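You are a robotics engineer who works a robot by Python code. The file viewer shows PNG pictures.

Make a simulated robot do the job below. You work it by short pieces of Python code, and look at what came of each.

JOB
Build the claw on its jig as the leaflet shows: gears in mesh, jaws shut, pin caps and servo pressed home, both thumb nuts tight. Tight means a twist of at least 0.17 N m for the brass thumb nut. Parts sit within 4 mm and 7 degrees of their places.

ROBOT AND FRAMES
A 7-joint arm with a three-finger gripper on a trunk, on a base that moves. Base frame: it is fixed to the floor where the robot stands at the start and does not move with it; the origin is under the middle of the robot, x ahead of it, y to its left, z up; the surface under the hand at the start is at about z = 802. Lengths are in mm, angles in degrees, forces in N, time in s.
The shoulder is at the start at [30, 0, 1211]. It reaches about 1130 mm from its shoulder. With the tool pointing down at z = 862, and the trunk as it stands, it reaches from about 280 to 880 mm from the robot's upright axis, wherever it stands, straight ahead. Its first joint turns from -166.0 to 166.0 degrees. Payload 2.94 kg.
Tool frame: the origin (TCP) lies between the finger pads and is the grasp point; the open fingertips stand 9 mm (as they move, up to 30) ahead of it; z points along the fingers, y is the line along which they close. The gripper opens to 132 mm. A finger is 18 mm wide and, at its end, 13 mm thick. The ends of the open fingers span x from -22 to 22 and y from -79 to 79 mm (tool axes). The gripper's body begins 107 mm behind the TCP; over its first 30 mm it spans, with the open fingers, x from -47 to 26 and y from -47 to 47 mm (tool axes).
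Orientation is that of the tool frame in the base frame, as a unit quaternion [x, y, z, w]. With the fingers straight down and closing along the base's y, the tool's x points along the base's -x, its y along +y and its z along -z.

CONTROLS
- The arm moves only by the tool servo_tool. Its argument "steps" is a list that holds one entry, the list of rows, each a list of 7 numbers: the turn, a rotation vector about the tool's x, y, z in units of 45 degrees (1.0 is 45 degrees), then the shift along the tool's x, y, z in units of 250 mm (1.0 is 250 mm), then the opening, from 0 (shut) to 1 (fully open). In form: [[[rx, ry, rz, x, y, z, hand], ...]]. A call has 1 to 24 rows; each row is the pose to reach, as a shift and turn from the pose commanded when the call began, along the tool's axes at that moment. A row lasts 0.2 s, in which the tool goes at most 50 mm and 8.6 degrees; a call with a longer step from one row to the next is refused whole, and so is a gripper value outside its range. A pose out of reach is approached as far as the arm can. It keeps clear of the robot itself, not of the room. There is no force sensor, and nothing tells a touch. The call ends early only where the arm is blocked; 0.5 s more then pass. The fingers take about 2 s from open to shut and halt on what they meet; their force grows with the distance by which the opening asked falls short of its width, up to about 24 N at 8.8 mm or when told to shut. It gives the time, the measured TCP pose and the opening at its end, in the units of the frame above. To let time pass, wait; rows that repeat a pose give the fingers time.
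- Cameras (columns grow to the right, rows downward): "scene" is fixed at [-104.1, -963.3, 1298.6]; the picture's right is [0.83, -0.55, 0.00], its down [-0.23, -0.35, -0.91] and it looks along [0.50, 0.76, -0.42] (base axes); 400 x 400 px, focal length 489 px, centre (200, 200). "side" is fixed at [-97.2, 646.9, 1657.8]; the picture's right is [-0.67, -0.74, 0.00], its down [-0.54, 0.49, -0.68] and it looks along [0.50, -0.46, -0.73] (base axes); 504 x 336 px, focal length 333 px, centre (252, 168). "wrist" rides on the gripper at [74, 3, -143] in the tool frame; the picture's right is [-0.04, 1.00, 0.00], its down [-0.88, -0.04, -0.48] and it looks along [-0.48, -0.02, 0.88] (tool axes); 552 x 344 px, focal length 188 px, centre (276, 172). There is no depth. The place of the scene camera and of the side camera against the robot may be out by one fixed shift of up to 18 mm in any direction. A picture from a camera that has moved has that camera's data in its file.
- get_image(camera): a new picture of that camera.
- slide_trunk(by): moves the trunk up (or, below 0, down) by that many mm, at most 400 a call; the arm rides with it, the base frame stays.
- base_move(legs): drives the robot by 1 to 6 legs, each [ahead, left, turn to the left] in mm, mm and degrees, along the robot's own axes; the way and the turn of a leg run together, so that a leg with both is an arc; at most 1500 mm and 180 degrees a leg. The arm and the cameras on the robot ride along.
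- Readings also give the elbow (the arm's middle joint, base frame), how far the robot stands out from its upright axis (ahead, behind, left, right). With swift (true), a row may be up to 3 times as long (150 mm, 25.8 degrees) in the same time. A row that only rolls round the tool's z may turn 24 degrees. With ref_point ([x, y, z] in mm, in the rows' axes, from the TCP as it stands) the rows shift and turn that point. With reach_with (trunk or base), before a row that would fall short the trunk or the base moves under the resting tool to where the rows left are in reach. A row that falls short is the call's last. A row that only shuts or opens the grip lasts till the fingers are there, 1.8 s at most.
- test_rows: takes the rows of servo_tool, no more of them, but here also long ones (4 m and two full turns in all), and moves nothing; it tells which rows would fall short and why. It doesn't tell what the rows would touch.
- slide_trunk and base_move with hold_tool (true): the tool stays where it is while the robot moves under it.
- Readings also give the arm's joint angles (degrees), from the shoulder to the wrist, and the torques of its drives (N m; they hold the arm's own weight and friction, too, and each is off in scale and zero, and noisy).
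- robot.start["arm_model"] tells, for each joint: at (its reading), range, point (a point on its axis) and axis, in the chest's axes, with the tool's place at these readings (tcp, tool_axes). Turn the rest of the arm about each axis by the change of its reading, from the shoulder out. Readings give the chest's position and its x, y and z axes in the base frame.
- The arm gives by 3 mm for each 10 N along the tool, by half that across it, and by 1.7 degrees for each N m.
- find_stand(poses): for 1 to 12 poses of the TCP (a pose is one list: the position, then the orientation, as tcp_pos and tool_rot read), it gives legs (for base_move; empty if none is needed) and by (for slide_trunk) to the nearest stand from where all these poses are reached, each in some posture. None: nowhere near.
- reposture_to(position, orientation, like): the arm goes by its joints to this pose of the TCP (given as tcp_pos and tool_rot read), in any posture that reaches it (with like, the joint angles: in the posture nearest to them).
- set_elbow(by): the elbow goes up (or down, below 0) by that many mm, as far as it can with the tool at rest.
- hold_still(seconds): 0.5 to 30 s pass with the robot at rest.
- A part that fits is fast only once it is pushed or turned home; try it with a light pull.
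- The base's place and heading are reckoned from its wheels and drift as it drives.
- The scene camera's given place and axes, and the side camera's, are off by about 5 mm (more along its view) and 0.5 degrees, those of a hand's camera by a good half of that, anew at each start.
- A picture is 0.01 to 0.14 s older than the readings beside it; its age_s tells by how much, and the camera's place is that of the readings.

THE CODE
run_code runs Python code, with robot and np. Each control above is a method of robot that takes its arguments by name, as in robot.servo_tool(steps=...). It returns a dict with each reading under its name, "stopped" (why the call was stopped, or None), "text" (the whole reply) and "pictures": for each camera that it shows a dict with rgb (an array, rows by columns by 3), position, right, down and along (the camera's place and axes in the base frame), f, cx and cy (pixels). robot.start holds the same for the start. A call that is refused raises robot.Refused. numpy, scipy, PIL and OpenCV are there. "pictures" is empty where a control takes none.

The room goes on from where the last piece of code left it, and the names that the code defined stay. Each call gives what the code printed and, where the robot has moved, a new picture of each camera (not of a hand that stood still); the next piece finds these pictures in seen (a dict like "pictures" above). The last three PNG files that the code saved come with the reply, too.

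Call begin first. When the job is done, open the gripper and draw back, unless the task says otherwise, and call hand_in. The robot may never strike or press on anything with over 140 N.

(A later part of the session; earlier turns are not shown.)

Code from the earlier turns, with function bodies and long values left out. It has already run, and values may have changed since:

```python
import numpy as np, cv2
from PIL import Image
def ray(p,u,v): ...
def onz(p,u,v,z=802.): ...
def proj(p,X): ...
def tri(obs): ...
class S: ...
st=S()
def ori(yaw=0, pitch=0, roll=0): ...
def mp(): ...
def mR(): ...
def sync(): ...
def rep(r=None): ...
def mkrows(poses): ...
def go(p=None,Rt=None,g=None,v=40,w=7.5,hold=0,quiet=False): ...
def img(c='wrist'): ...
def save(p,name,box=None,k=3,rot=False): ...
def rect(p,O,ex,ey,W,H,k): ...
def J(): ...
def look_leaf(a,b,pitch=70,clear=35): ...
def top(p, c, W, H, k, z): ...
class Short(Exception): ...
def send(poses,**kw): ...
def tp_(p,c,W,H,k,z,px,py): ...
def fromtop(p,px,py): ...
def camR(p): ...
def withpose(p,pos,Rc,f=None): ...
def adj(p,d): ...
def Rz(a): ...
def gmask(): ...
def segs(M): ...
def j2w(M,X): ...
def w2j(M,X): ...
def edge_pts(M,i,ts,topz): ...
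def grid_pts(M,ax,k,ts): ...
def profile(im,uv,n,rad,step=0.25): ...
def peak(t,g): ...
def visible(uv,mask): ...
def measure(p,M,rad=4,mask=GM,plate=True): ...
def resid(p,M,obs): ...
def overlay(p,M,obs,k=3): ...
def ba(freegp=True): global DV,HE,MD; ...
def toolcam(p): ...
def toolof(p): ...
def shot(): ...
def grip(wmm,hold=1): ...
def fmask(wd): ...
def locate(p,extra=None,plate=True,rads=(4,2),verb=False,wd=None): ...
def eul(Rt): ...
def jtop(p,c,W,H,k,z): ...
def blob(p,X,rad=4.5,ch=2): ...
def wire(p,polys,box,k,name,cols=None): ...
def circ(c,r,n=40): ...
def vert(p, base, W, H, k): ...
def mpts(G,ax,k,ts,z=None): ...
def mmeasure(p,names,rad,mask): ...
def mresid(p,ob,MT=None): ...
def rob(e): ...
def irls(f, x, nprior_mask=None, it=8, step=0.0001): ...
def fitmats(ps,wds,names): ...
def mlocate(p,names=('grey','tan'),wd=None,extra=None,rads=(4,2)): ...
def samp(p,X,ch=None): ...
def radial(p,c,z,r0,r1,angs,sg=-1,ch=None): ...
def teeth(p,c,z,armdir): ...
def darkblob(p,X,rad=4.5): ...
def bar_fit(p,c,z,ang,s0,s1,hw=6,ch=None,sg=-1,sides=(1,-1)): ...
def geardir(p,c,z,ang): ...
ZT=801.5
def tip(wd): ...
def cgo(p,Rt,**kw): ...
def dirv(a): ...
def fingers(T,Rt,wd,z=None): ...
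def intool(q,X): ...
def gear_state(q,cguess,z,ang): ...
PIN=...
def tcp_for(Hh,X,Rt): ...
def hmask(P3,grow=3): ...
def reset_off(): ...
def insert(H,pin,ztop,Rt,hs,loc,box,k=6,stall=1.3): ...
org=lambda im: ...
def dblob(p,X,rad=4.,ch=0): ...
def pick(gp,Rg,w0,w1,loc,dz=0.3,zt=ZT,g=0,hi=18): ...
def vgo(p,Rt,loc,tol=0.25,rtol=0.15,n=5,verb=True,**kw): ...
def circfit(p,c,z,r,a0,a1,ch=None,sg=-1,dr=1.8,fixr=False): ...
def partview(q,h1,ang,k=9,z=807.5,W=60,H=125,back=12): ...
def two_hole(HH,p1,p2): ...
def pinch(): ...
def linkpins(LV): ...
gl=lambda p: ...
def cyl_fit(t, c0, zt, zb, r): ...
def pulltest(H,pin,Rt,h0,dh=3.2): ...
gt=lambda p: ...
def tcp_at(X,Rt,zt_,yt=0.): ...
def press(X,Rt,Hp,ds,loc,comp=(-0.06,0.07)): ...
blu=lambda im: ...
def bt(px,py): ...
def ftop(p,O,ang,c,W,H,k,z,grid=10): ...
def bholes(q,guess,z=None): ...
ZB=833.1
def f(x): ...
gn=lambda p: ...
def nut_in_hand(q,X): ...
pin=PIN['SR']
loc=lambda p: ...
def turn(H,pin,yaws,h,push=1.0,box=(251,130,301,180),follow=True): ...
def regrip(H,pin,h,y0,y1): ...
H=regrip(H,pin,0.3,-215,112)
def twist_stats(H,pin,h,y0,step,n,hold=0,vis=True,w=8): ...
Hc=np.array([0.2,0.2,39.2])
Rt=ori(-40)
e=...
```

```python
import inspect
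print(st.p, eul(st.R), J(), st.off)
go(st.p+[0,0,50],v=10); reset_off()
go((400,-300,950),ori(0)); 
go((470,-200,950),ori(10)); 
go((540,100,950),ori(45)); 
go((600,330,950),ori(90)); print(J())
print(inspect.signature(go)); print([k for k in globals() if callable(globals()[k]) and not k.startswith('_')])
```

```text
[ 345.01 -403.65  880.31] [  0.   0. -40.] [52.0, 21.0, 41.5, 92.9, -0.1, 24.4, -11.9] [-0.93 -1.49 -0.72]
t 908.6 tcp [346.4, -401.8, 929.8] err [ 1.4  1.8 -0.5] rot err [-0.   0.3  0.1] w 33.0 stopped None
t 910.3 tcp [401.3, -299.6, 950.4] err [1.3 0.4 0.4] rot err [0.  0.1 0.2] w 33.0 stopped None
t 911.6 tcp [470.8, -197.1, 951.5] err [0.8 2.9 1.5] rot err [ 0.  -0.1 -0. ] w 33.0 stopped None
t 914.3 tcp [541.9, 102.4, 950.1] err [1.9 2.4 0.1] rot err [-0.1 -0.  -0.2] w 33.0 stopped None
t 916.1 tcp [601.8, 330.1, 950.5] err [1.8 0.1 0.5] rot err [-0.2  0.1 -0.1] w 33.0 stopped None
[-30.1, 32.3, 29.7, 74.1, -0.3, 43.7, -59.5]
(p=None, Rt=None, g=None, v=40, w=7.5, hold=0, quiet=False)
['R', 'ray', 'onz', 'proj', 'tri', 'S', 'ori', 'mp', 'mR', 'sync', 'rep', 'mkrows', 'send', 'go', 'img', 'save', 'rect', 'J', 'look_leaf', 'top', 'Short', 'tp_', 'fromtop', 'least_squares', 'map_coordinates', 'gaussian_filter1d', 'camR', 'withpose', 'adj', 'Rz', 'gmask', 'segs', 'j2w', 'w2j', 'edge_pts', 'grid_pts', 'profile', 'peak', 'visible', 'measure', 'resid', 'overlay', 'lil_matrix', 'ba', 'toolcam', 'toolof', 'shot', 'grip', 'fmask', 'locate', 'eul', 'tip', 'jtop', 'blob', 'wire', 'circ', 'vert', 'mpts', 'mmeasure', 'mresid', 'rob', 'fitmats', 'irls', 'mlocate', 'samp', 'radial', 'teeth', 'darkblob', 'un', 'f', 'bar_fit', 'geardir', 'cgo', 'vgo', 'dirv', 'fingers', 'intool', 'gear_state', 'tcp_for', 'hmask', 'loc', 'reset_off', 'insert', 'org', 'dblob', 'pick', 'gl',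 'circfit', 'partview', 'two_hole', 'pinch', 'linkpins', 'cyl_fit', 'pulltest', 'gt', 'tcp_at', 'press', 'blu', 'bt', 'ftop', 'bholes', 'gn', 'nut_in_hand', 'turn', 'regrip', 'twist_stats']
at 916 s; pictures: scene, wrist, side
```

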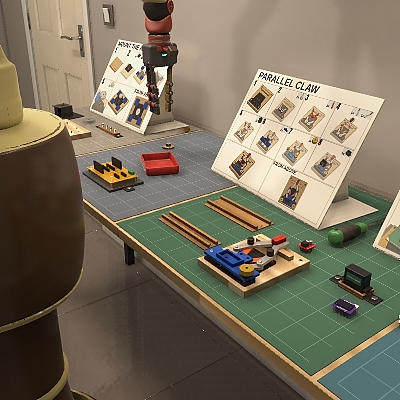

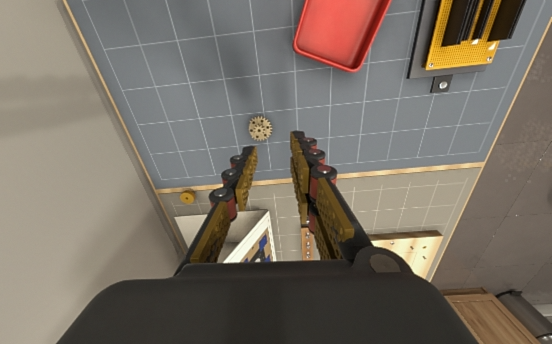

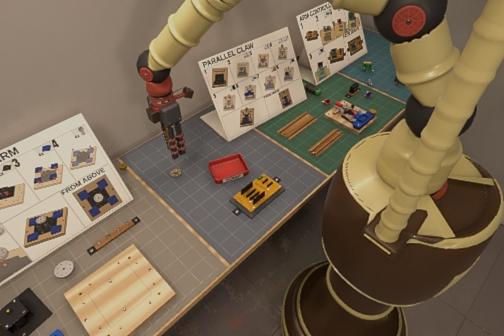

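```python
Rg=ori(93,9)
go((700,370,930),Rg); print(J())
go((755,400,900),Rg,v=25); print(J(), st.last.get('chest'), [k for k in st.last.keys()])
q=gt(shot()); print(q['T'],eul(q['Rt']),q['med'],q['n'])
save(top(q,(768,470),140,140,6,ZT+13.8),'a.png',k=1)
save(q,'b.png',k=2)
```

```text
t 917.3 tcp [699.0, 371.4, 930.9] err [-1.   1.4  0.9] rot err [-0.2 -0.1 -0.1] w 33.0 stopped None
[-26.1, 47.2, 23.3, 57.3, 11.0, 48.9, -73.8]
t 918.6 tcp [755.1, 402.4, 902.3] err [0.1 2.4 2.3] rot err [-0.1  0.1 -0.1] w 33.0 stopped None
[-26.3, 62.4, 15.6, 42.1, 9.9, 56.4, -71.8] None ['stopped', 'text', 'time', 'tcp_pos', 'tool_rot', 'gripper_width', 'joint angles', 'joint torques', 'elbow', "joints allow a turn about the tool's z of", 'trunk travel left (down, up)', 'robot x, y, heading', 'stands out', 'chest position', 'chest axes', 'pictures']
[754.64 402.72 902.01] [ 0.1  -8.87 92.84] 0.05335893722622628 315
at 919 s; pictures: scene, wrist, side, a.png, b.png
```

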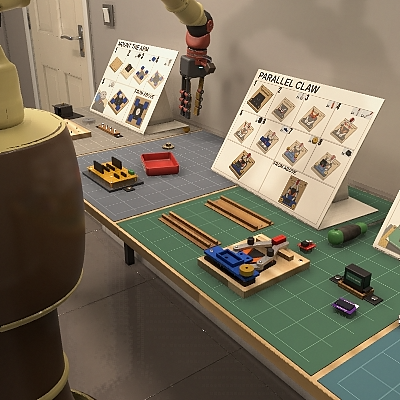

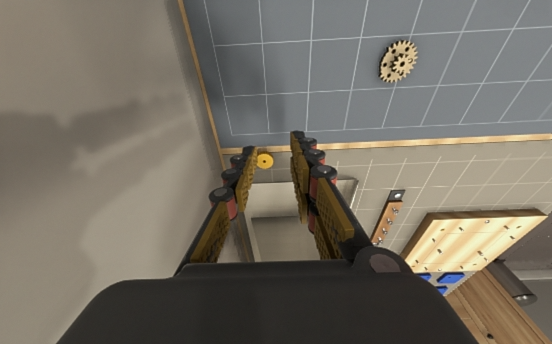

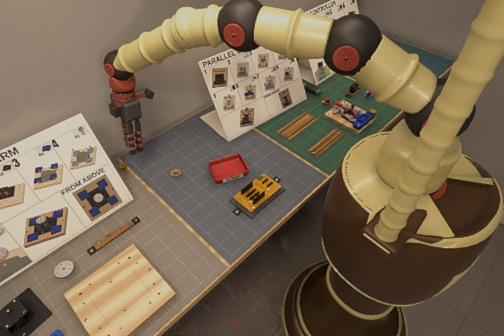

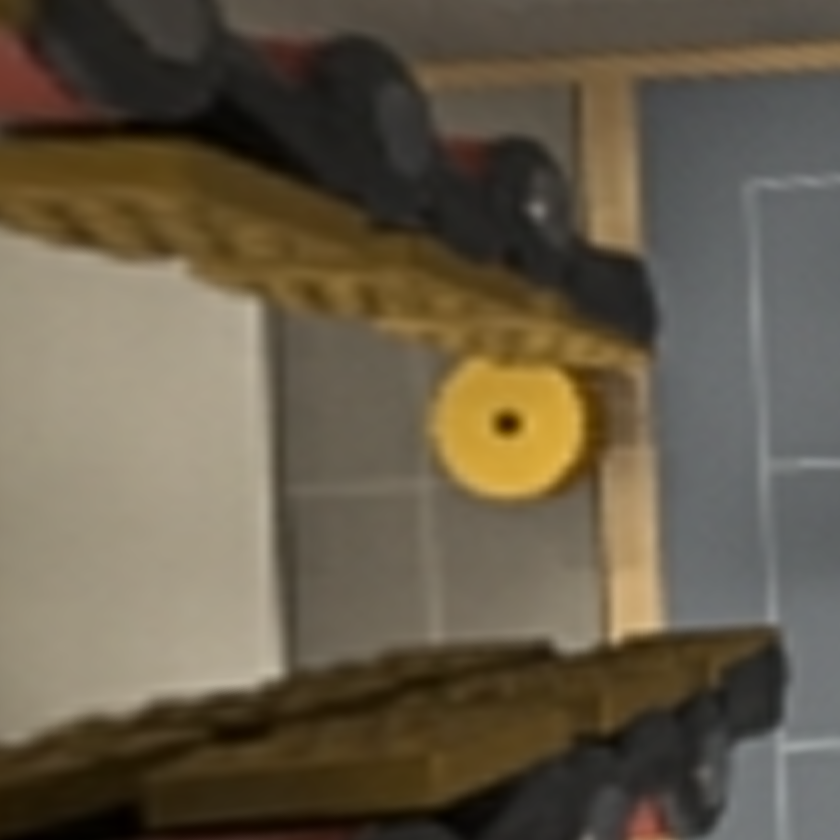

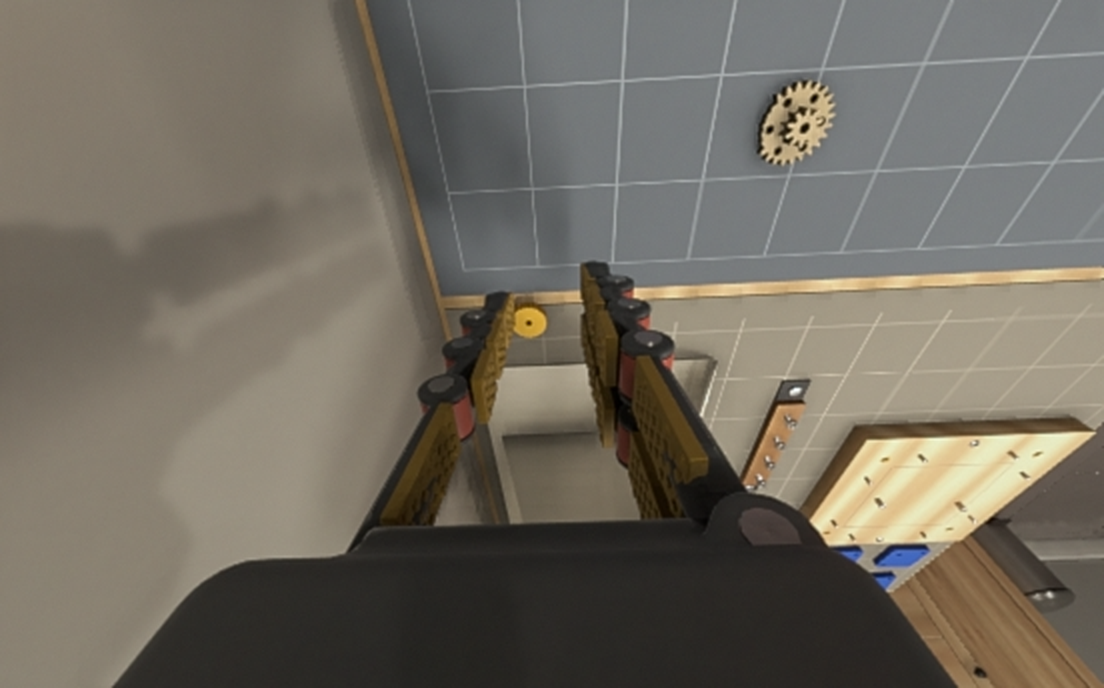

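```python
grip(38)
NT=ZT+13.7
q=vgo(tcp_at((767.5,440,NT+22),Rg,tip(38)),Rg,gt,tol=0.8,n=2,v=12)
X=np.array([767.5,455.5,NT]); uv=dblob(q,X,3.5); c=onz(q,*uv,NT); print(c)
c2,r,e=circfit(q,c,NT,12.6,43,144,ch=org,dr=2,fixr=True); print(c2,r,e)
print(J())
save(top(q,(768,470),140,140,6,NT),'a.png',k=1)
save(img('side'),'b.png',box=(80,40,200,190),k=6)
```

```text
t 920.6 tcp [755.0, 401.9, 901.9] err [0.  1.9 1.9] rot err [-0.2  0.2 -0.1] w 37.8 stopped None
  vis [768.75 437.21 869.17] e [-1.   -2.13 -0.87] er [ 0.25 -0.18  0.11] med 0.05 232
  vis [767.61 435.83 869.17] e [ 0.15 -0.75 -0.87] er [ 0.19 -0.14  0.12] med 0.05 238
[767.5  455.37 815.2 ]
[767.49 454.91 815.2 ] 12.6 0.12466131493999301
[-28.0, 73.2, 10.2, 32.6, 9.4, 60.4, -69.3]
at 923 s; pictures: scene, wrist, side, a.png, b.png
```

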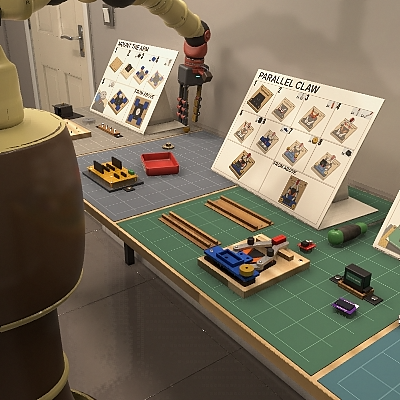

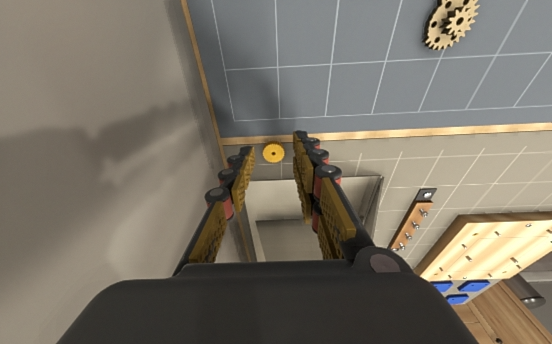

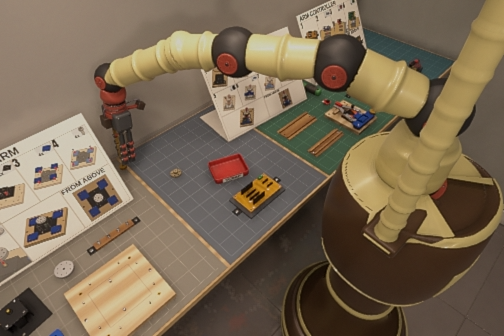

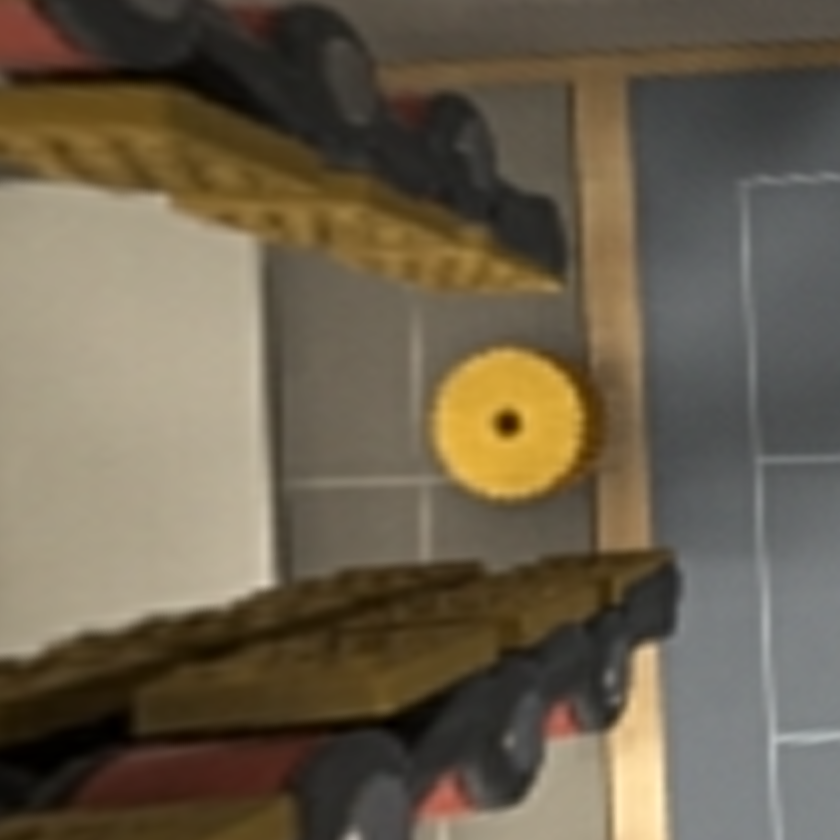

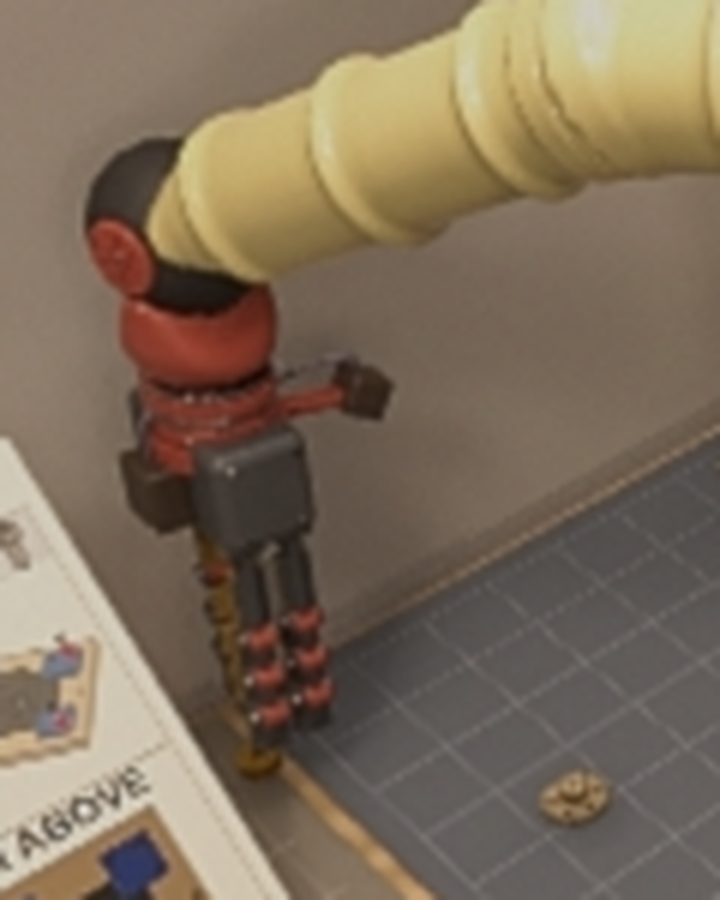

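```python
NP=np.array([767.5,455.2,NT])
pg=tcp_at(NP+[0,0,-6.5],Rg,tip(33)); print(pg)
d=st.R.inv().apply(pg+st.off-st.p)/250
r=robot.test_rows(steps=[[[0,0,0,*d,0.25],[0,0,0,*(d+[0,0,0.04]),0.25]]]); print(r['text'][:800]); print(st.last['trunk travel left (down, up)'], st.last['chest position'])
```

```text
[767.76 450.31 839.59]
every row is in reach
[-299.0, 241.0] [8.6, 5.1, 1234.0]
at 923 s; pictures: scene, wrist, side
```

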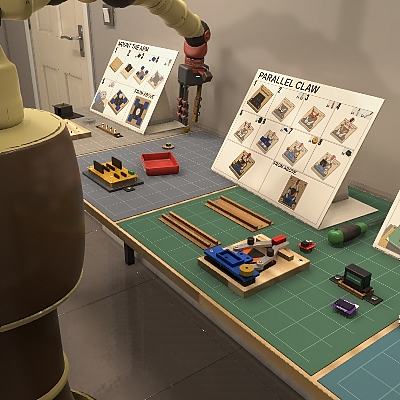

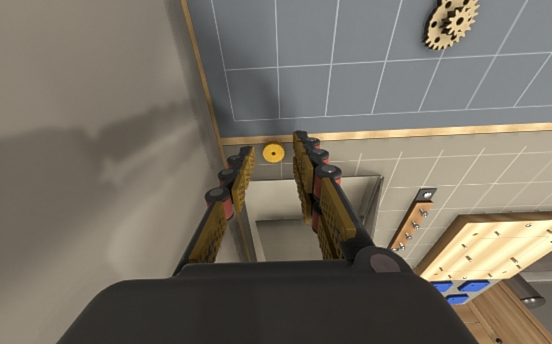

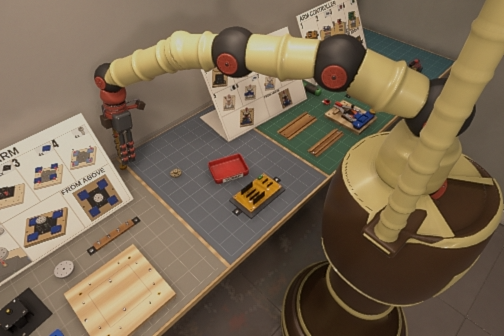

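```python
q=vgo(tcp_at(NP+[0,0,8],Rg,tip(36)),Rg,gt,tol=0.6,n=3,v=6); print(J())
grip(33,2)
q=vgo(tcp_at(NP+[0,0,-6.5],Rg,tip(33)),Rg,gt,tol=0.6,n=3,v=4); print(J(), st.last['chest position'])
save(q,'a.png',box=(216,100,336,200),k=7)
save(img('side'),'b.png',box=(80,40,200,190),k=6)
```

```text
vis [768.2  450.24 854.09] e [-0.44  0.05  0.15] er [ 0.22 -0.16  0.12] med 0.03 217
[-28.8, 77.7, 7.8, 28.9, 9.1, 61.8, -68.1]
t 925.2 tcp [767.7, 451.6, 854.2] err [0.6 3.5 1.2] rot err [ 0.1  0.1 -0.2] w 32.7 stopped None
  vis [767.86 450.06 838.96] e [-0.1   0.25  0.63] er [-0.03 -0.1   0.12] med 0.04 206
  vis [767.21 450.73 839.44] e [ 0.55 -0.42  0.16] er [-0.03 -0.09  0.12] med 0.04 205
[-28.8, 78.9, 7.9, 28.3, 9.4, 60.9, -68.4] [8.6, 5.3, 1233.9]
at 928 s; pictures: scene, wrist, side, a.png, b.png
```

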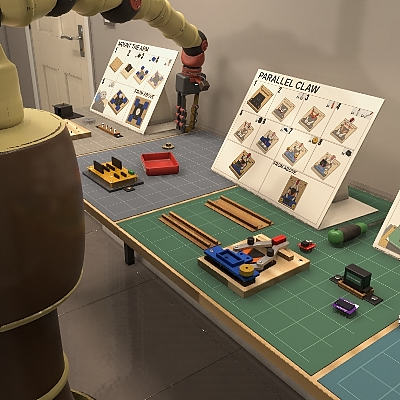

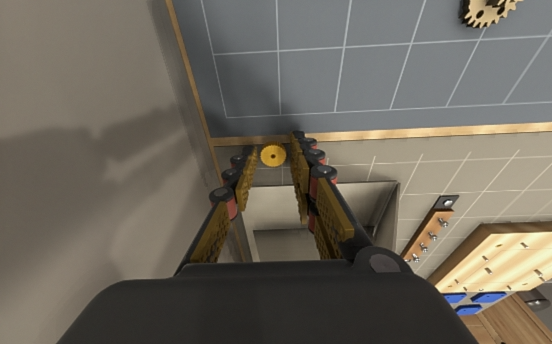

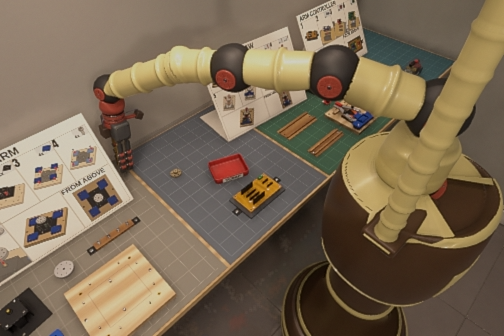

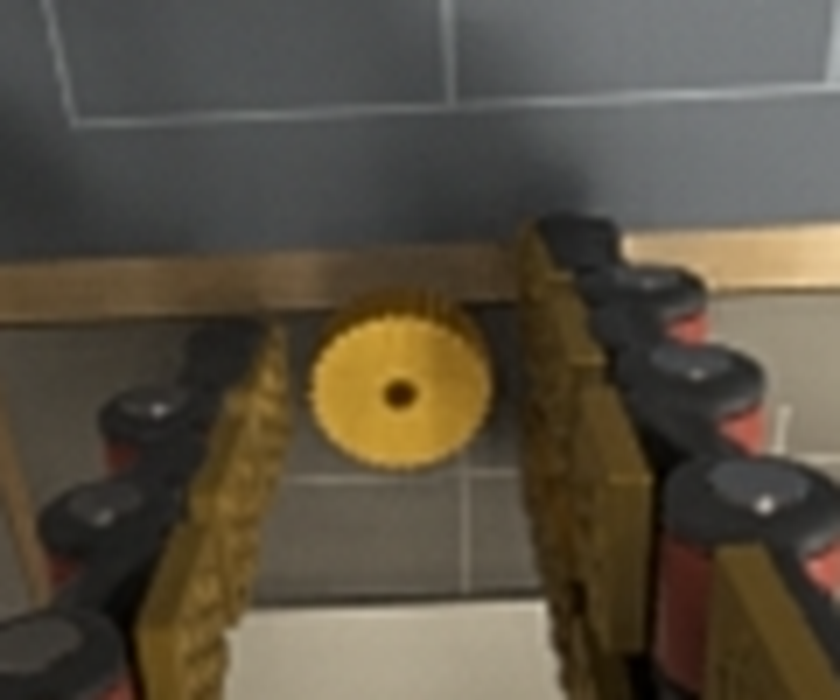

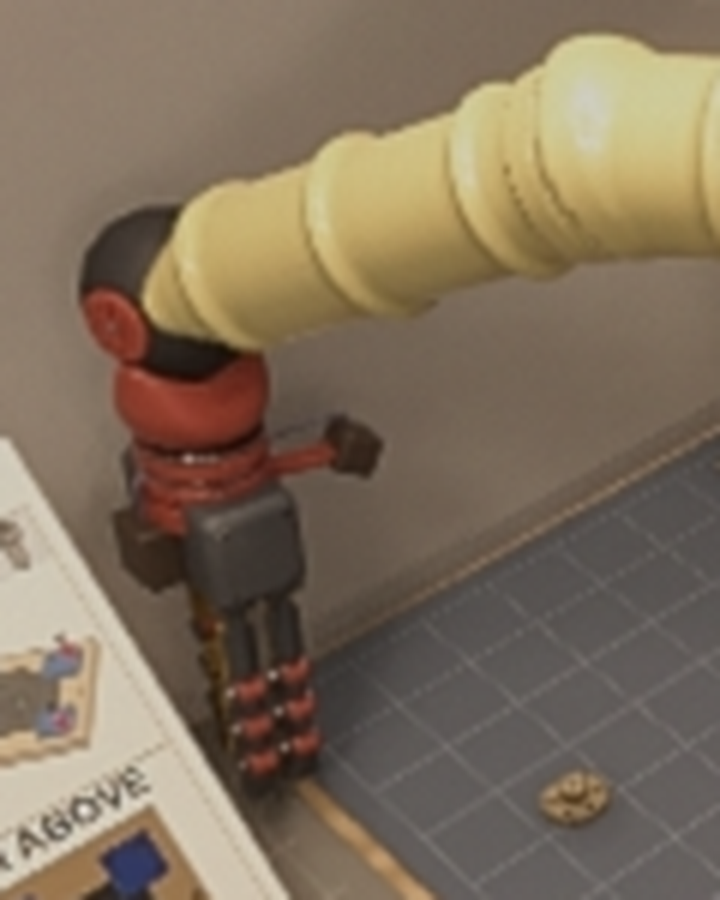

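```python
grip(0,3); qg=gt(shot()); print(qg['T'],eul(qg['Rt']),st.last['gripper_width'])
uv=dblob(qg,NP,3.5); print(uv, onz(qg,*uv,NT))
a=wire(qg,[],(246,125,306,185),8,None)
go(st.p+[0,-6,15],v=5,hold=1); q=gt(shot()); b=wire(q,[],(246,125,306,185),8,None)
print(dblob(q,q['T']+q['Rt'].apply(intool(qg,onz(qg,*uv,NT))),3.5))
Image.fromarray(np.hstack([a,b])).save('a.png')
```

```text
t 929.1 tcp [767.6, 451.1, 839.1] err [0.6 2.7 0.2] rot err [-0.   0.2 -0.2] w 24.1 stopped None
[767.88 450.65 839.09] [ 0.17 -8.97 92.86] 24.1
[274.17 156.59] [767.13 455.29 815.2 ]
t 930.3 tcp [768.0, 445.3, 852.7] err [ 1.   2.9 -1.2] rot err [-0.   0.2 -0.2] w 24.1 stopped None
[274.24 156.59]
at 930 s; pictures: scene, wrist, side, a.png
```

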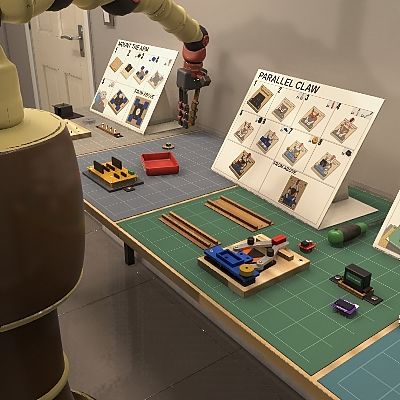

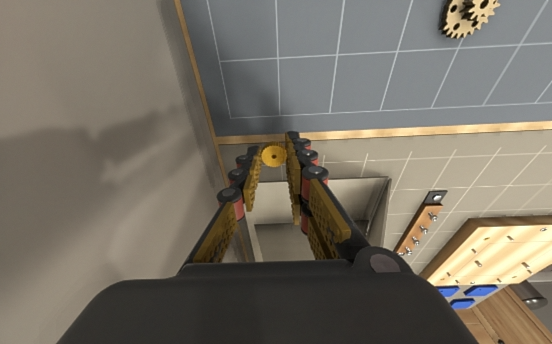

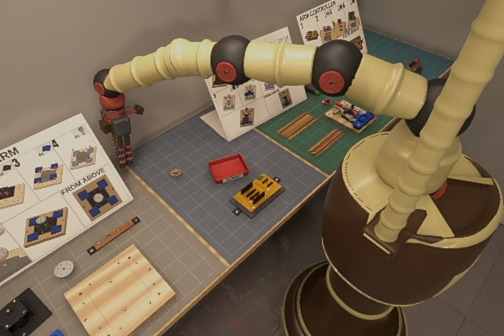

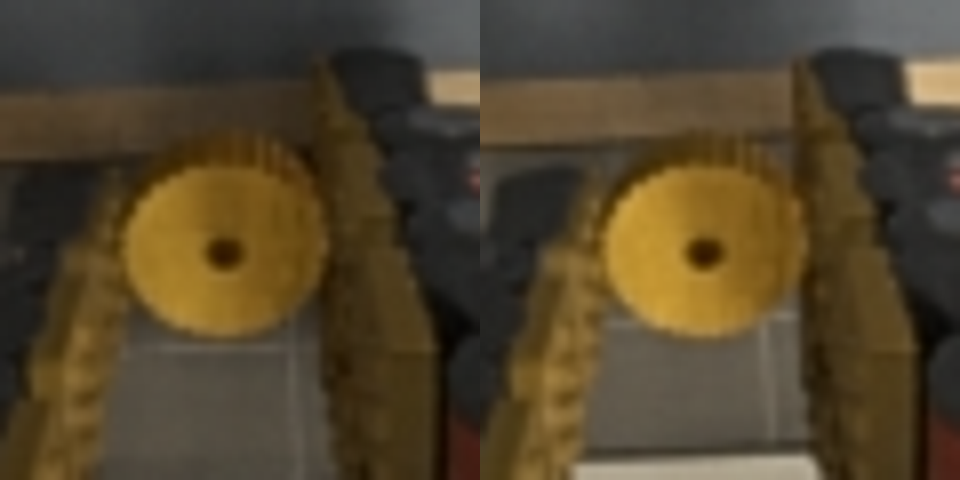

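```python
dT=qg['T']-np.array([767.13,455.29,0])
go(st.p+[-10,-50,15],v=12); go((710,330,875),v=20)
tgt=np.array([705,320,0])+dT
q=vgo(tgt+[0,0,6],Rg,gt,tol=0.6,n=3,v=8)
q=vgo(tgt+[0,0,0.1],Rg,gt,tol=0.5,n=2,v=2)
grip(34,3); go(st.p+[0,0,25],v=6)
Ru=ori(93); go((705,320,875),Ru,v=8); q=gt(shot())
X=np.array([705,320,NT]); uv=dblob(q,X,3.5); c=onz(q,*uv,NT); print(c)
c2,r,e=circfit(q,c,NT,12.6,43,144,ch=org,dr=2,fixr=True); print(c2,r,e,J())
save(q,'a.png',box=(216,100,336,200),k=7)
```

```text
t 931.8 tcp [757.7, 394.0, 870.9] err [0.7 1.6 2. ] rot err [-0.   0.2 -0.2] w 24.1 stopped None
t 933.1 tcp [709.1, 332.2, 874.1] err [-0.9  2.2 -0.9] rot err [-0.   0.2 -0.2] w 24.1 stopped None
  vis [704.63 314.12 844.87] e [1.12 1.24 0.22] er [ 0.   -0.14  0.16] med 0.03 336
  vis [705.55 316.18 845.97] e [ 0.19 -0.82 -0.88] er [ 0.04 -0.12  0.13] med 0.04 335
  vis [706.03 315.4  845.44] e [-0.28 -0.04 -0.36] er [-0.   -0.12  0.15] med 0.03 335
  vis [706.28 315.45 839.12] e [-0.53 -0.1   0.07] er [ 0.03 -0.16  0.15] med 0.04 337
  vis [706.15 315.45 839.14] e [-0.4  -0.09  0.04] er [ 0.02 -0.15  0.14] med 0.04 335
t 939.3 tcp [706.1, 315.1, 838.9] err [0.5 1.3 0.7] rot err [-0.2  0.2 -0.2] w 34.0 stopped None
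t 940.9 tcp [706.5, 315.6, 863.5] err [0.9 1.8 0.3] rot err [-0.2  0.2 -0.2] w 34.0 stopped None
t 942.4 tcp [704.7, 323.6, 875.0] err [-0.3  3.6  0. ] rot err [ 0.2  0.  -0.1] w 34.0 stopped None
[704.53 319.9  815.2 ]
[704.7  319.45 815.2 ] 12.6 0.09721910206244064 [-25.5, 51.3, 24.1, 55.9, 0.2, 48.1, -67.5]
at 942 s; pictures: scene, wrist, side, a.png
```

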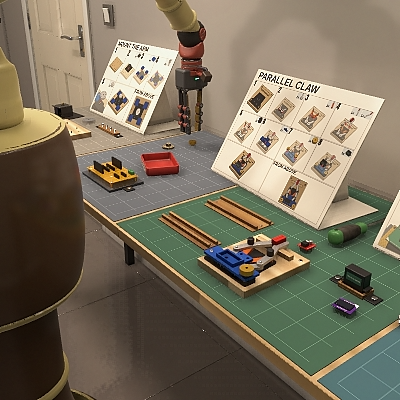

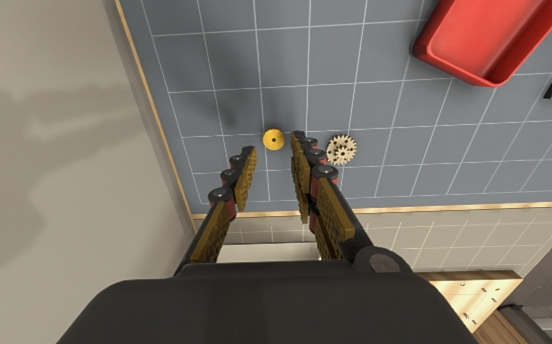

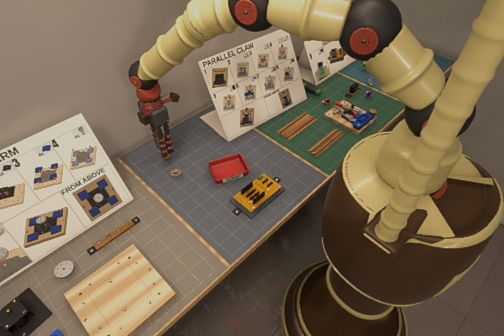

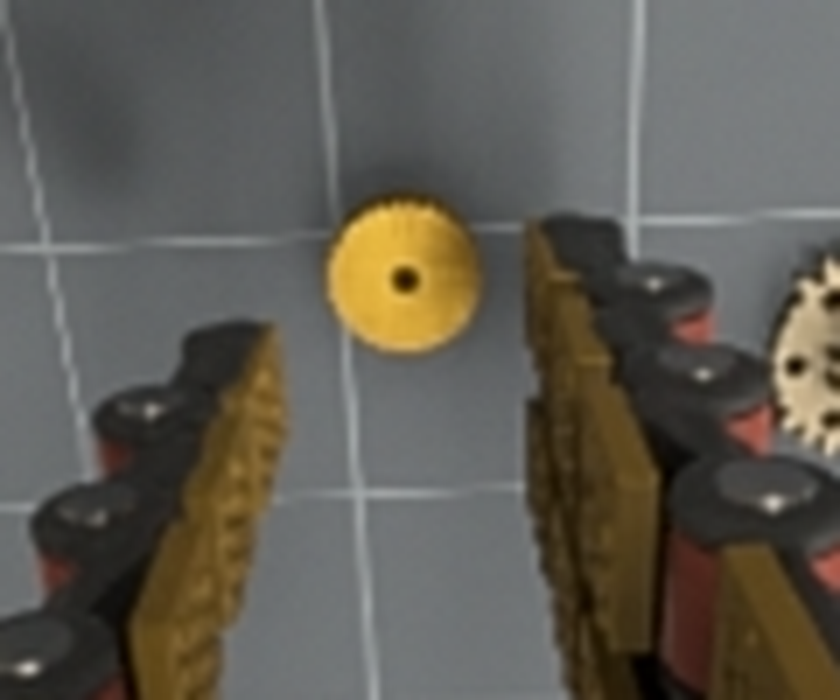

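```python
reset_off()
gp=np.array([704.6,319.7])
q0,q=pick(gp,Ru,38,33,gt,hi=16,dz=-6.3,zt=NT)
X=np.r_[gp,NT]; hh=nut_in_hand(q,X); print(hh, st.last['gripper_width'], 'bottom z in tool', q['T'][2]-ZT)
a=wire(q,[],(246,125,306,185),8,None)
go(st.p+[0,0,20],v=5,hold=1); q2=gt(shot()); b=wire(q2,[],(246,125,306,185),8,None)
nut_in_hand(q2,q2['T']+q2['Rt'].apply(hh))
Image.fromarray(np.hstack([a,b])).save('a.png')
```

```text
t 944.1 tcp [706.0, 322.2, 875.3] err [1.  2.2 0.3] rot err [ 0.1  0.1 -0.1] w 38.1 stopped None
  vis [704.59 322.06 863.64] e [ 0.01 -2.36 -0.95] er [-0.11  0.06  0.14] med 0.05 375
  vis [705.1  319.9  862.83] e [-0.5  -0.2  -0.14] er [-0.1   0.06  0.16] med 0.06 376
t 946.8 tcp [705.6, 320.2, 862.2] err [1.  2.4 0.3] rot err [-0.   0.2 -0.1] w 33.1 stopped None
  vis [704.93 319.65 848.65] e [-0.33  0.05 -0.48] er [ 0.   -0.05  0.14] med 0.05 365
  vis [704.62 319.93 841.05] e [-0.02 -0.23 -0.87] er [ 0.03 -0.05  0.13] med 0.04 363
  vis [705.15 319.91 840.12] e [-0.55 -0.21  0.05] er [ 0.01 -0.05  0.14] med 0.04 362
t 950.8 tcp [704.2, 319.6, 839.8] err [-0.4  2.   1.1] rot err [-0.   0.2 -0.1] w 24.1 stopped None
[705.18 319.24 839.92] [ 0.11  0.06 92.86]
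uv [274.26 156.36] hole [-0.82  0.54 24.72] far rim [-0.47  0.36 24.72] 0.13
[-0.82  0.54 24.72] 24.1 bottom z in tool 38.41502530102082
t 952.3 tcp [704.7, 321.1, 858.8] err [0.1 3.5 0.1] rot err [-0.   0.2 -0.3] w 24.1 stopped None
uv [274.39 156.34] hole [-0.8   0.66 24.72] far rim [-0.3   0.27 24.72] 0.12
at 952 s; pictures: scene, wrist, side, a.png
```

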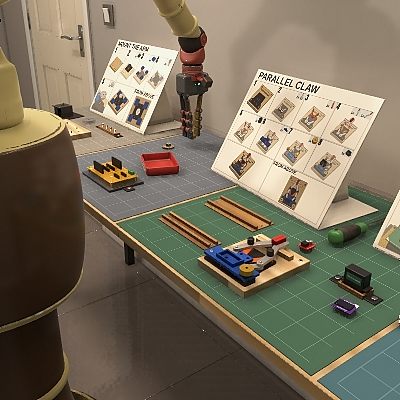

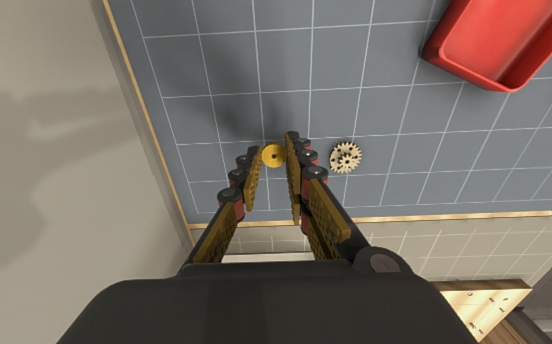

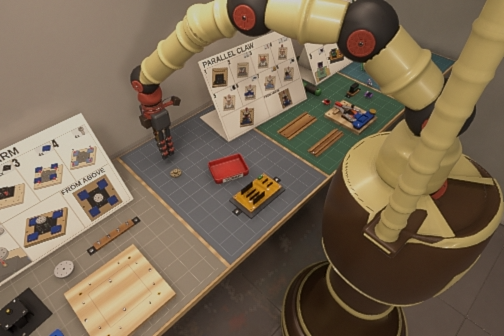

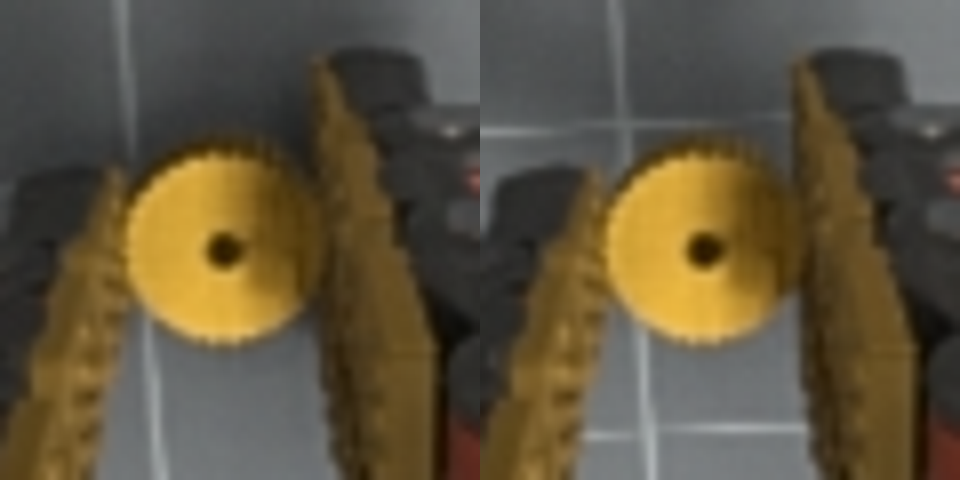

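```python
H=np.array([-0.55,0.4,38.4]); reset_off()
go((690,310,940),v=25); go((560,200,950),ori(80)); go((540,100,950),ori(80)); go((470,-200,950),ori(95))
pin=PIN['SL']; print(pin)
Rt=ori(118); go(tcp_for(H,pin+[0,0,ZB+45],Rt),Rt,v=25); print(J())
q=vgo(tcp_for(H,pin+[0,0,ZB+22],Rt),Rt,loc,tol=0.5,n=3,v=8); print(J())
hh2=nut_in_hand(q,q['T']+q['Rt'].apply(hh))
wire(q,[circ(pin+[0,0,ZB],2),circ(pin+[0,0,ZB+5],2)],(216,90,336,200),7,'a.png')
```

```text
t 953.6 tcp [689.9, 312.1, 942.6] err [-0.1  2.1  2.6] rot err [ 0.1  0.2 -0.1] w 24.1 stopped None
t 955.4 tcp [560.1, 202.7, 951.8] err [0.1 2.7 1.8] rot err [-0.1  0.2  0. ] w 24.1 stopped None
t 956.6 tcp [540.3, 103.0, 949.6] err [ 0.3  3.  -0.4] rot err [-0.2  0.1  0.2] w 24.1 stopped None
t 959.3 tcp [470.3, -198.0, 950.3] err [0.3 2.  0.3] rot err [-0.   0.3 -0.1] w 24.1 stopped None
[ 340.76 -306.01    0.  ]
t 961.3 tcp [343.3, -306.0, 916.9] err [1.9 0.3 0.4] rot err [-0.2  0.1 -0.1] w 24.1 stopped None
[44.4, 9.2, 44.4, 104.5, -0.4, 21.7, -161.9]
  vis [ 342.27 -305.13  895.04] e [-0.9  -1.18 -1.54] er [ 0.11 -0.19  0.11] med 0.06 372
  vis [ 340.98 -305.88  893.1 ] e [ 0.39 -0.43  0.4 ] er [ 0.06 -0.2   0.11] med 0.06 367
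[44.6, 11.7, 45.8, 103.2, -0.3, 19.2, -162.1]
uv [274.08 156.33] hole [-0.77  0.36 24.71] far rim [-0.71  0.17 24.71] 0.12
at 963 s; pictures: scene, wrist, side, a.png
```

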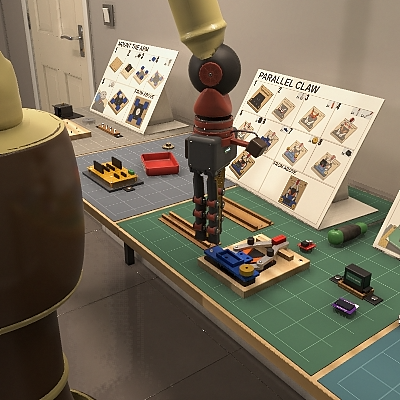

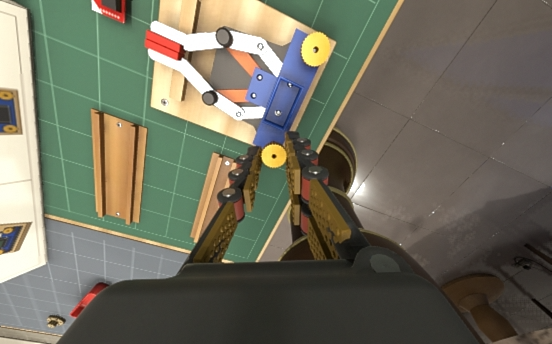

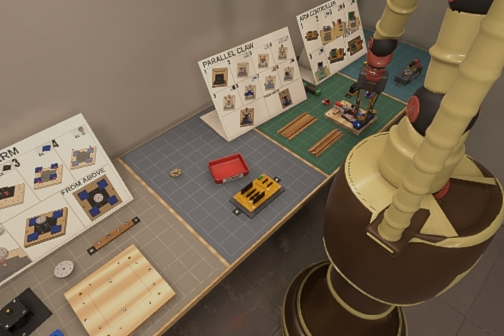

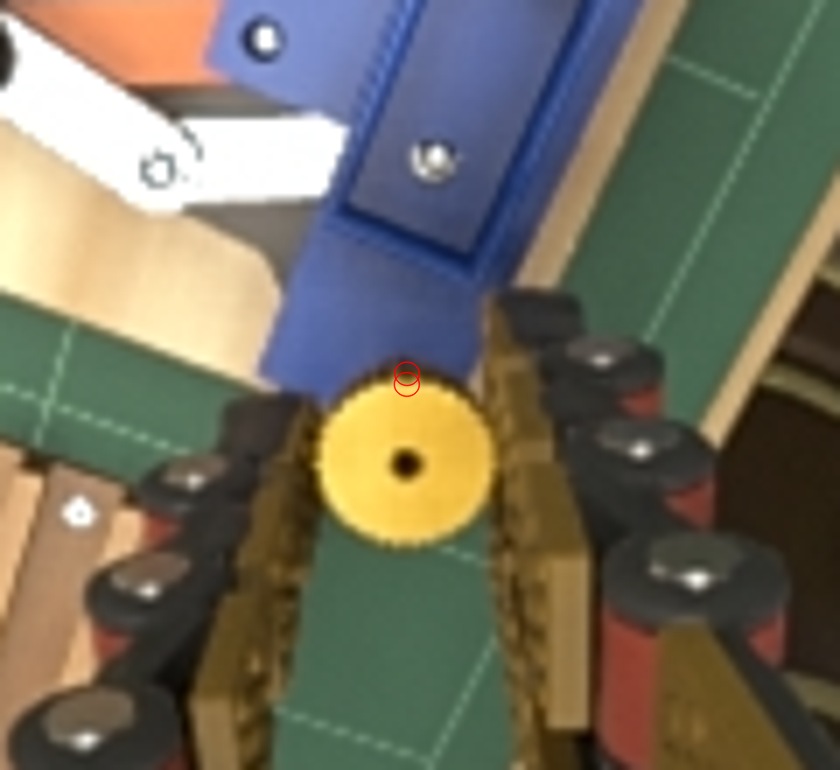

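```python
H=np.array([-0.65,0.3,38.4])
cgo(tcp_for(H,pin+[0,0,ZB+20],Rt)+Rt.apply([-14,0,0]),Rt,v=6); q=loc(shot())
wire(q,[circ(pin+[0,0,ZB],2),circ(pin+[0,0,ZB+5],2)],(246,110,306,170),12,'a.png')
save(q,'b.png',box=(246,110,306,170),k=12)
```

```text
at 964 s; pictures: scene, wrist, side, a.png, b.png
```

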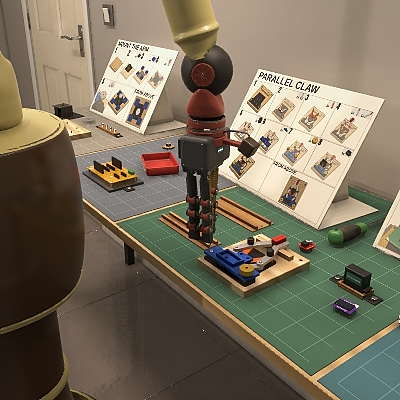

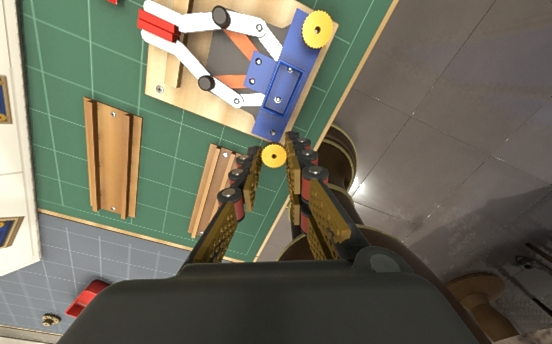

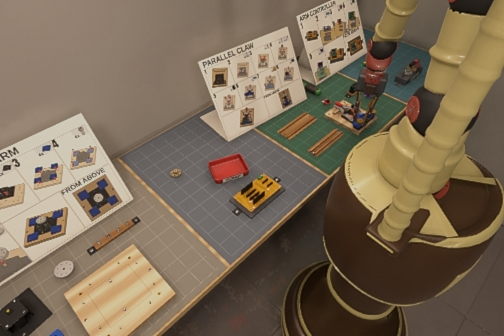

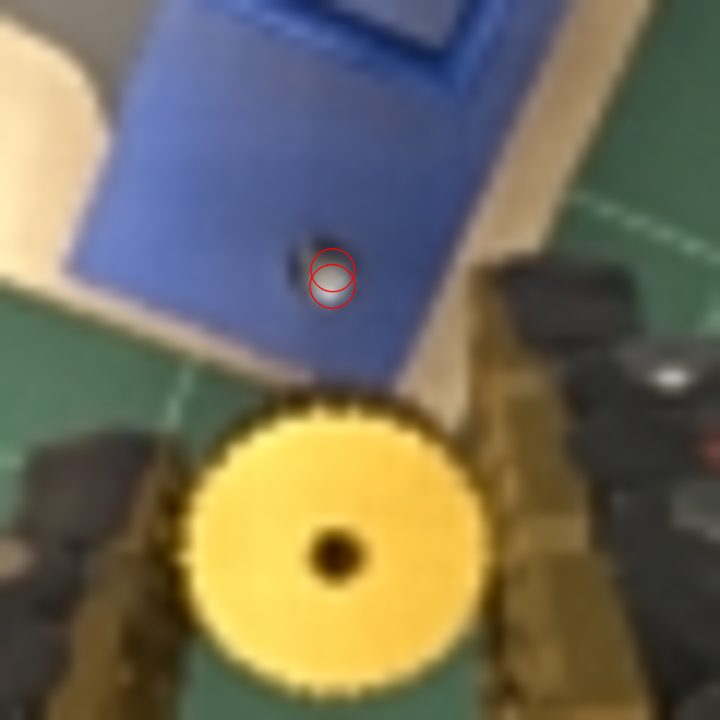

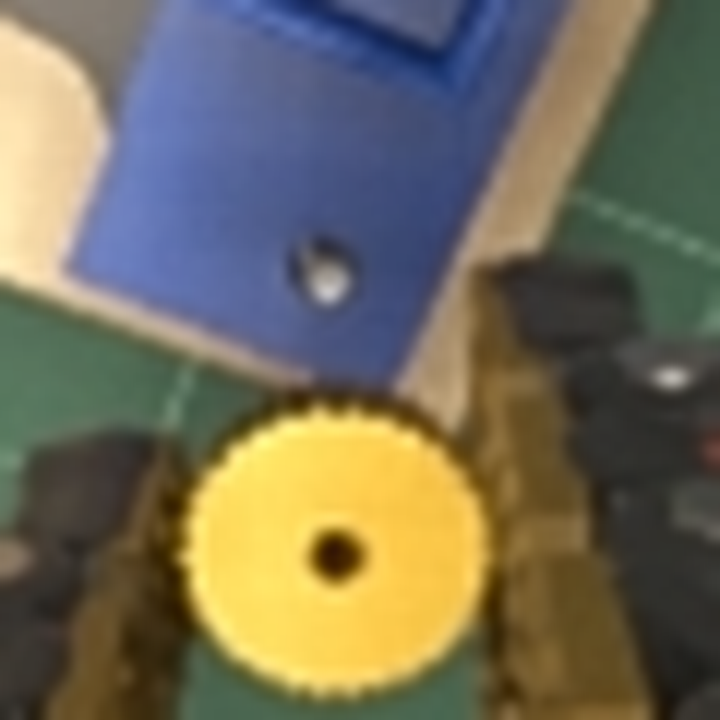

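```python
q=vgo(tcp_for(H,pin+[0,0,ZB+14],Rt),Rt,loc,tol=0.5,n=2,v=6)
q=vgo(tcp_for(H,pin+[0,0,ZB+8],Rt),Rt,loc,tol=0.35,n=4,v=3)
q,ok=insert(H,pin,ZB,Rt,(6,4.5,3,1.5),loc,(246,125,306,185),k=5,stall=1.2)
```

```text
vis [ 341.57 -306.34  885.  ] e [-0.24 -0.11  0.5 ] er [ 0.06 -0.2   0.12] med 0.06 358
  vis [ 340.8  -305.92  885.35] e [ 0.52 -0.53  0.15] er [ 0.1  -0.19  0.11] med 0.06 356
  vis [ 341.08 -306.8   879.42] e [0.24 0.35 0.08] er [ 0.09 -0.2   0.11] med 0.06 355
  vis [ 341.1  -306.79  879.42] e [0.23 0.34 0.08] er [ 0.09 -0.2   0.11] med 0.06 354
6 hole-pin [0.4  0.08 6.  ] eul [  0.2   -0.03 117.9 ] [-21.94, -18.11, -4.92] 24.1 med 0.06
4.5 hole-pin [-0.24 -0.04  4.49] eul [  0.21   0.01 117.9 ] [-21.83, -18.4, -5.04] 24.1 med 0.06
3 hole-pin [ 0.09 -0.12  3.13] eul [  0.16  -0.05 117.94] [-21.51, -18.59, -5.35] 24.1 med 0.06
1.5 hole-pin [ 0.11 -0.11  3.16] eul [  0.18  -0.01 117.93] [-20.34, -16.28, -3.98] 24.1 med 0.06
stall
at 971 s; pictures: scene, wrist, side, a.png
```

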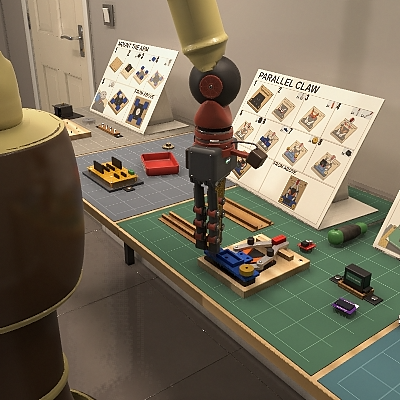

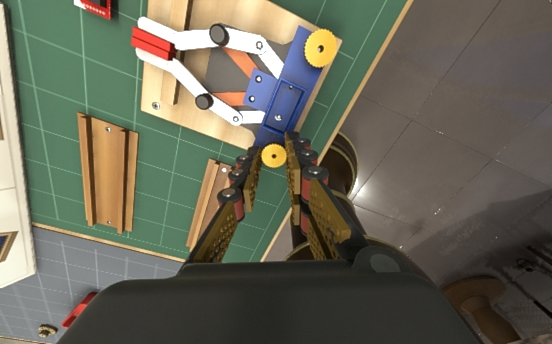

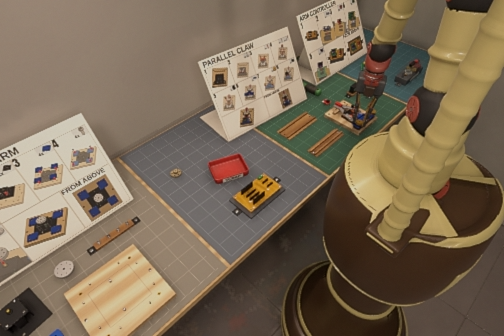

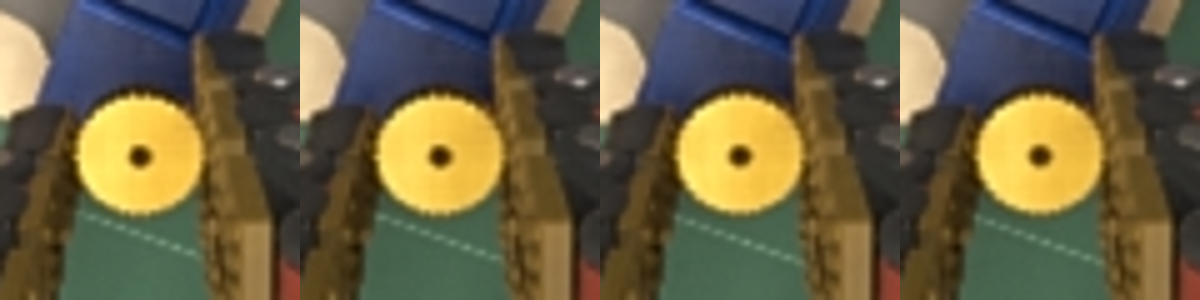

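```python
yaws=list(np.round(np.linspace(118,-208,12)[1:],1))
h=turn(H,pin,yaws,3.15,push=1.0); print(h)
```

```text
88.4 e [ 0.26 -0.1   3.34] yaw lag -0.20 tilt [ 0.37 -0.04] tq [-20.04, -17.87, -4.98, -0.11, 0.26, 0.0] j7 -132.6 w 24.1 med 0.08
58.7 e [-0.18 -0.03  3.11] yaw lag 0.01 tilt [ 0.19 -0.  ] tq [-20.96, -18.39, -5.28, -0.04, -0.22, -0.08] j7 -103.8 w 24.1 med 0.07
29.1 e [-0.22 -0.08  2.99] yaw lag 0.00 tilt [ 0.12 -0.14] tq [-20.94, -16.97, -3.68, -0.16, 0.3, -0.09] j7 -74.8 w 24.1 med 0.07
-0.5 e [-0.17  0.02  2.84] yaw lag -0.15 tilt [ 0.16 -0.17] tq [-21.18, -17.21, -5.2, -0.25, 0.06, 0.04] j7 -45.2 w 24.1 med 0.08
-30.2 e [-0.    0.02  2.79] yaw lag -0.15 tilt [0.22 0.18] tq [-21.1, -18.28, -5.67, -0.05, -0.14, -0.05] j7 -15.4 w 24.1 med 0.04
-59.8 e [0.11 0.01 2.77] yaw lag -0.24 tilt [-0.06  0.29] tq [-20.97, -16.75, -3.45, -0.23, 0.49, -0.05] j7 14.7 w 24.1 med 0.03
-89.5 e [0.12 0.05 2.57] yaw lag -0.16 tilt [-0.18 -0.16] tq [-19.61, -16.68, -3.31, -0.28, 0.75, -0.04] j7 45.2 w 24.1 med 0.07
-119.1 e [0.12 0.13 2.56] yaw lag 0.06 tilt [-0.09 -0.13] tq [-20.58, -15.57, -3.26, -0.27, 0.53, -0.07] j7 74.1 w 24.1 med 0.04
-148.7 e [0.12 0.08 2.5 ] yaw lag -0.20 tilt [-0.05  0.07] tq [-19.91, -17.0, -3.35, -0.16, 0.76, -0.01] j7 103.4 w 24.1 med 0.05
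-178.4 e [ 0.09 -0.05  2.39] yaw lag -0.07 tilt [-0.05  0.29] tq [-20.64, -16.23, -3.18, -0.37, 0.54, -0.01] j7 132.8 w 24.1 med 0.07
-208.0 e [0.11 0.02 2.37] yaw lag -0.20 tilt [-0.14  0.08] tq [-20.65, -15.99, -2.94, -0.2, 0.74, 0.06] j7 162.6 w 24.1 med 0.05
2.3738067735555433
at 987 s; pictures: scene, wrist, side, a.png
```

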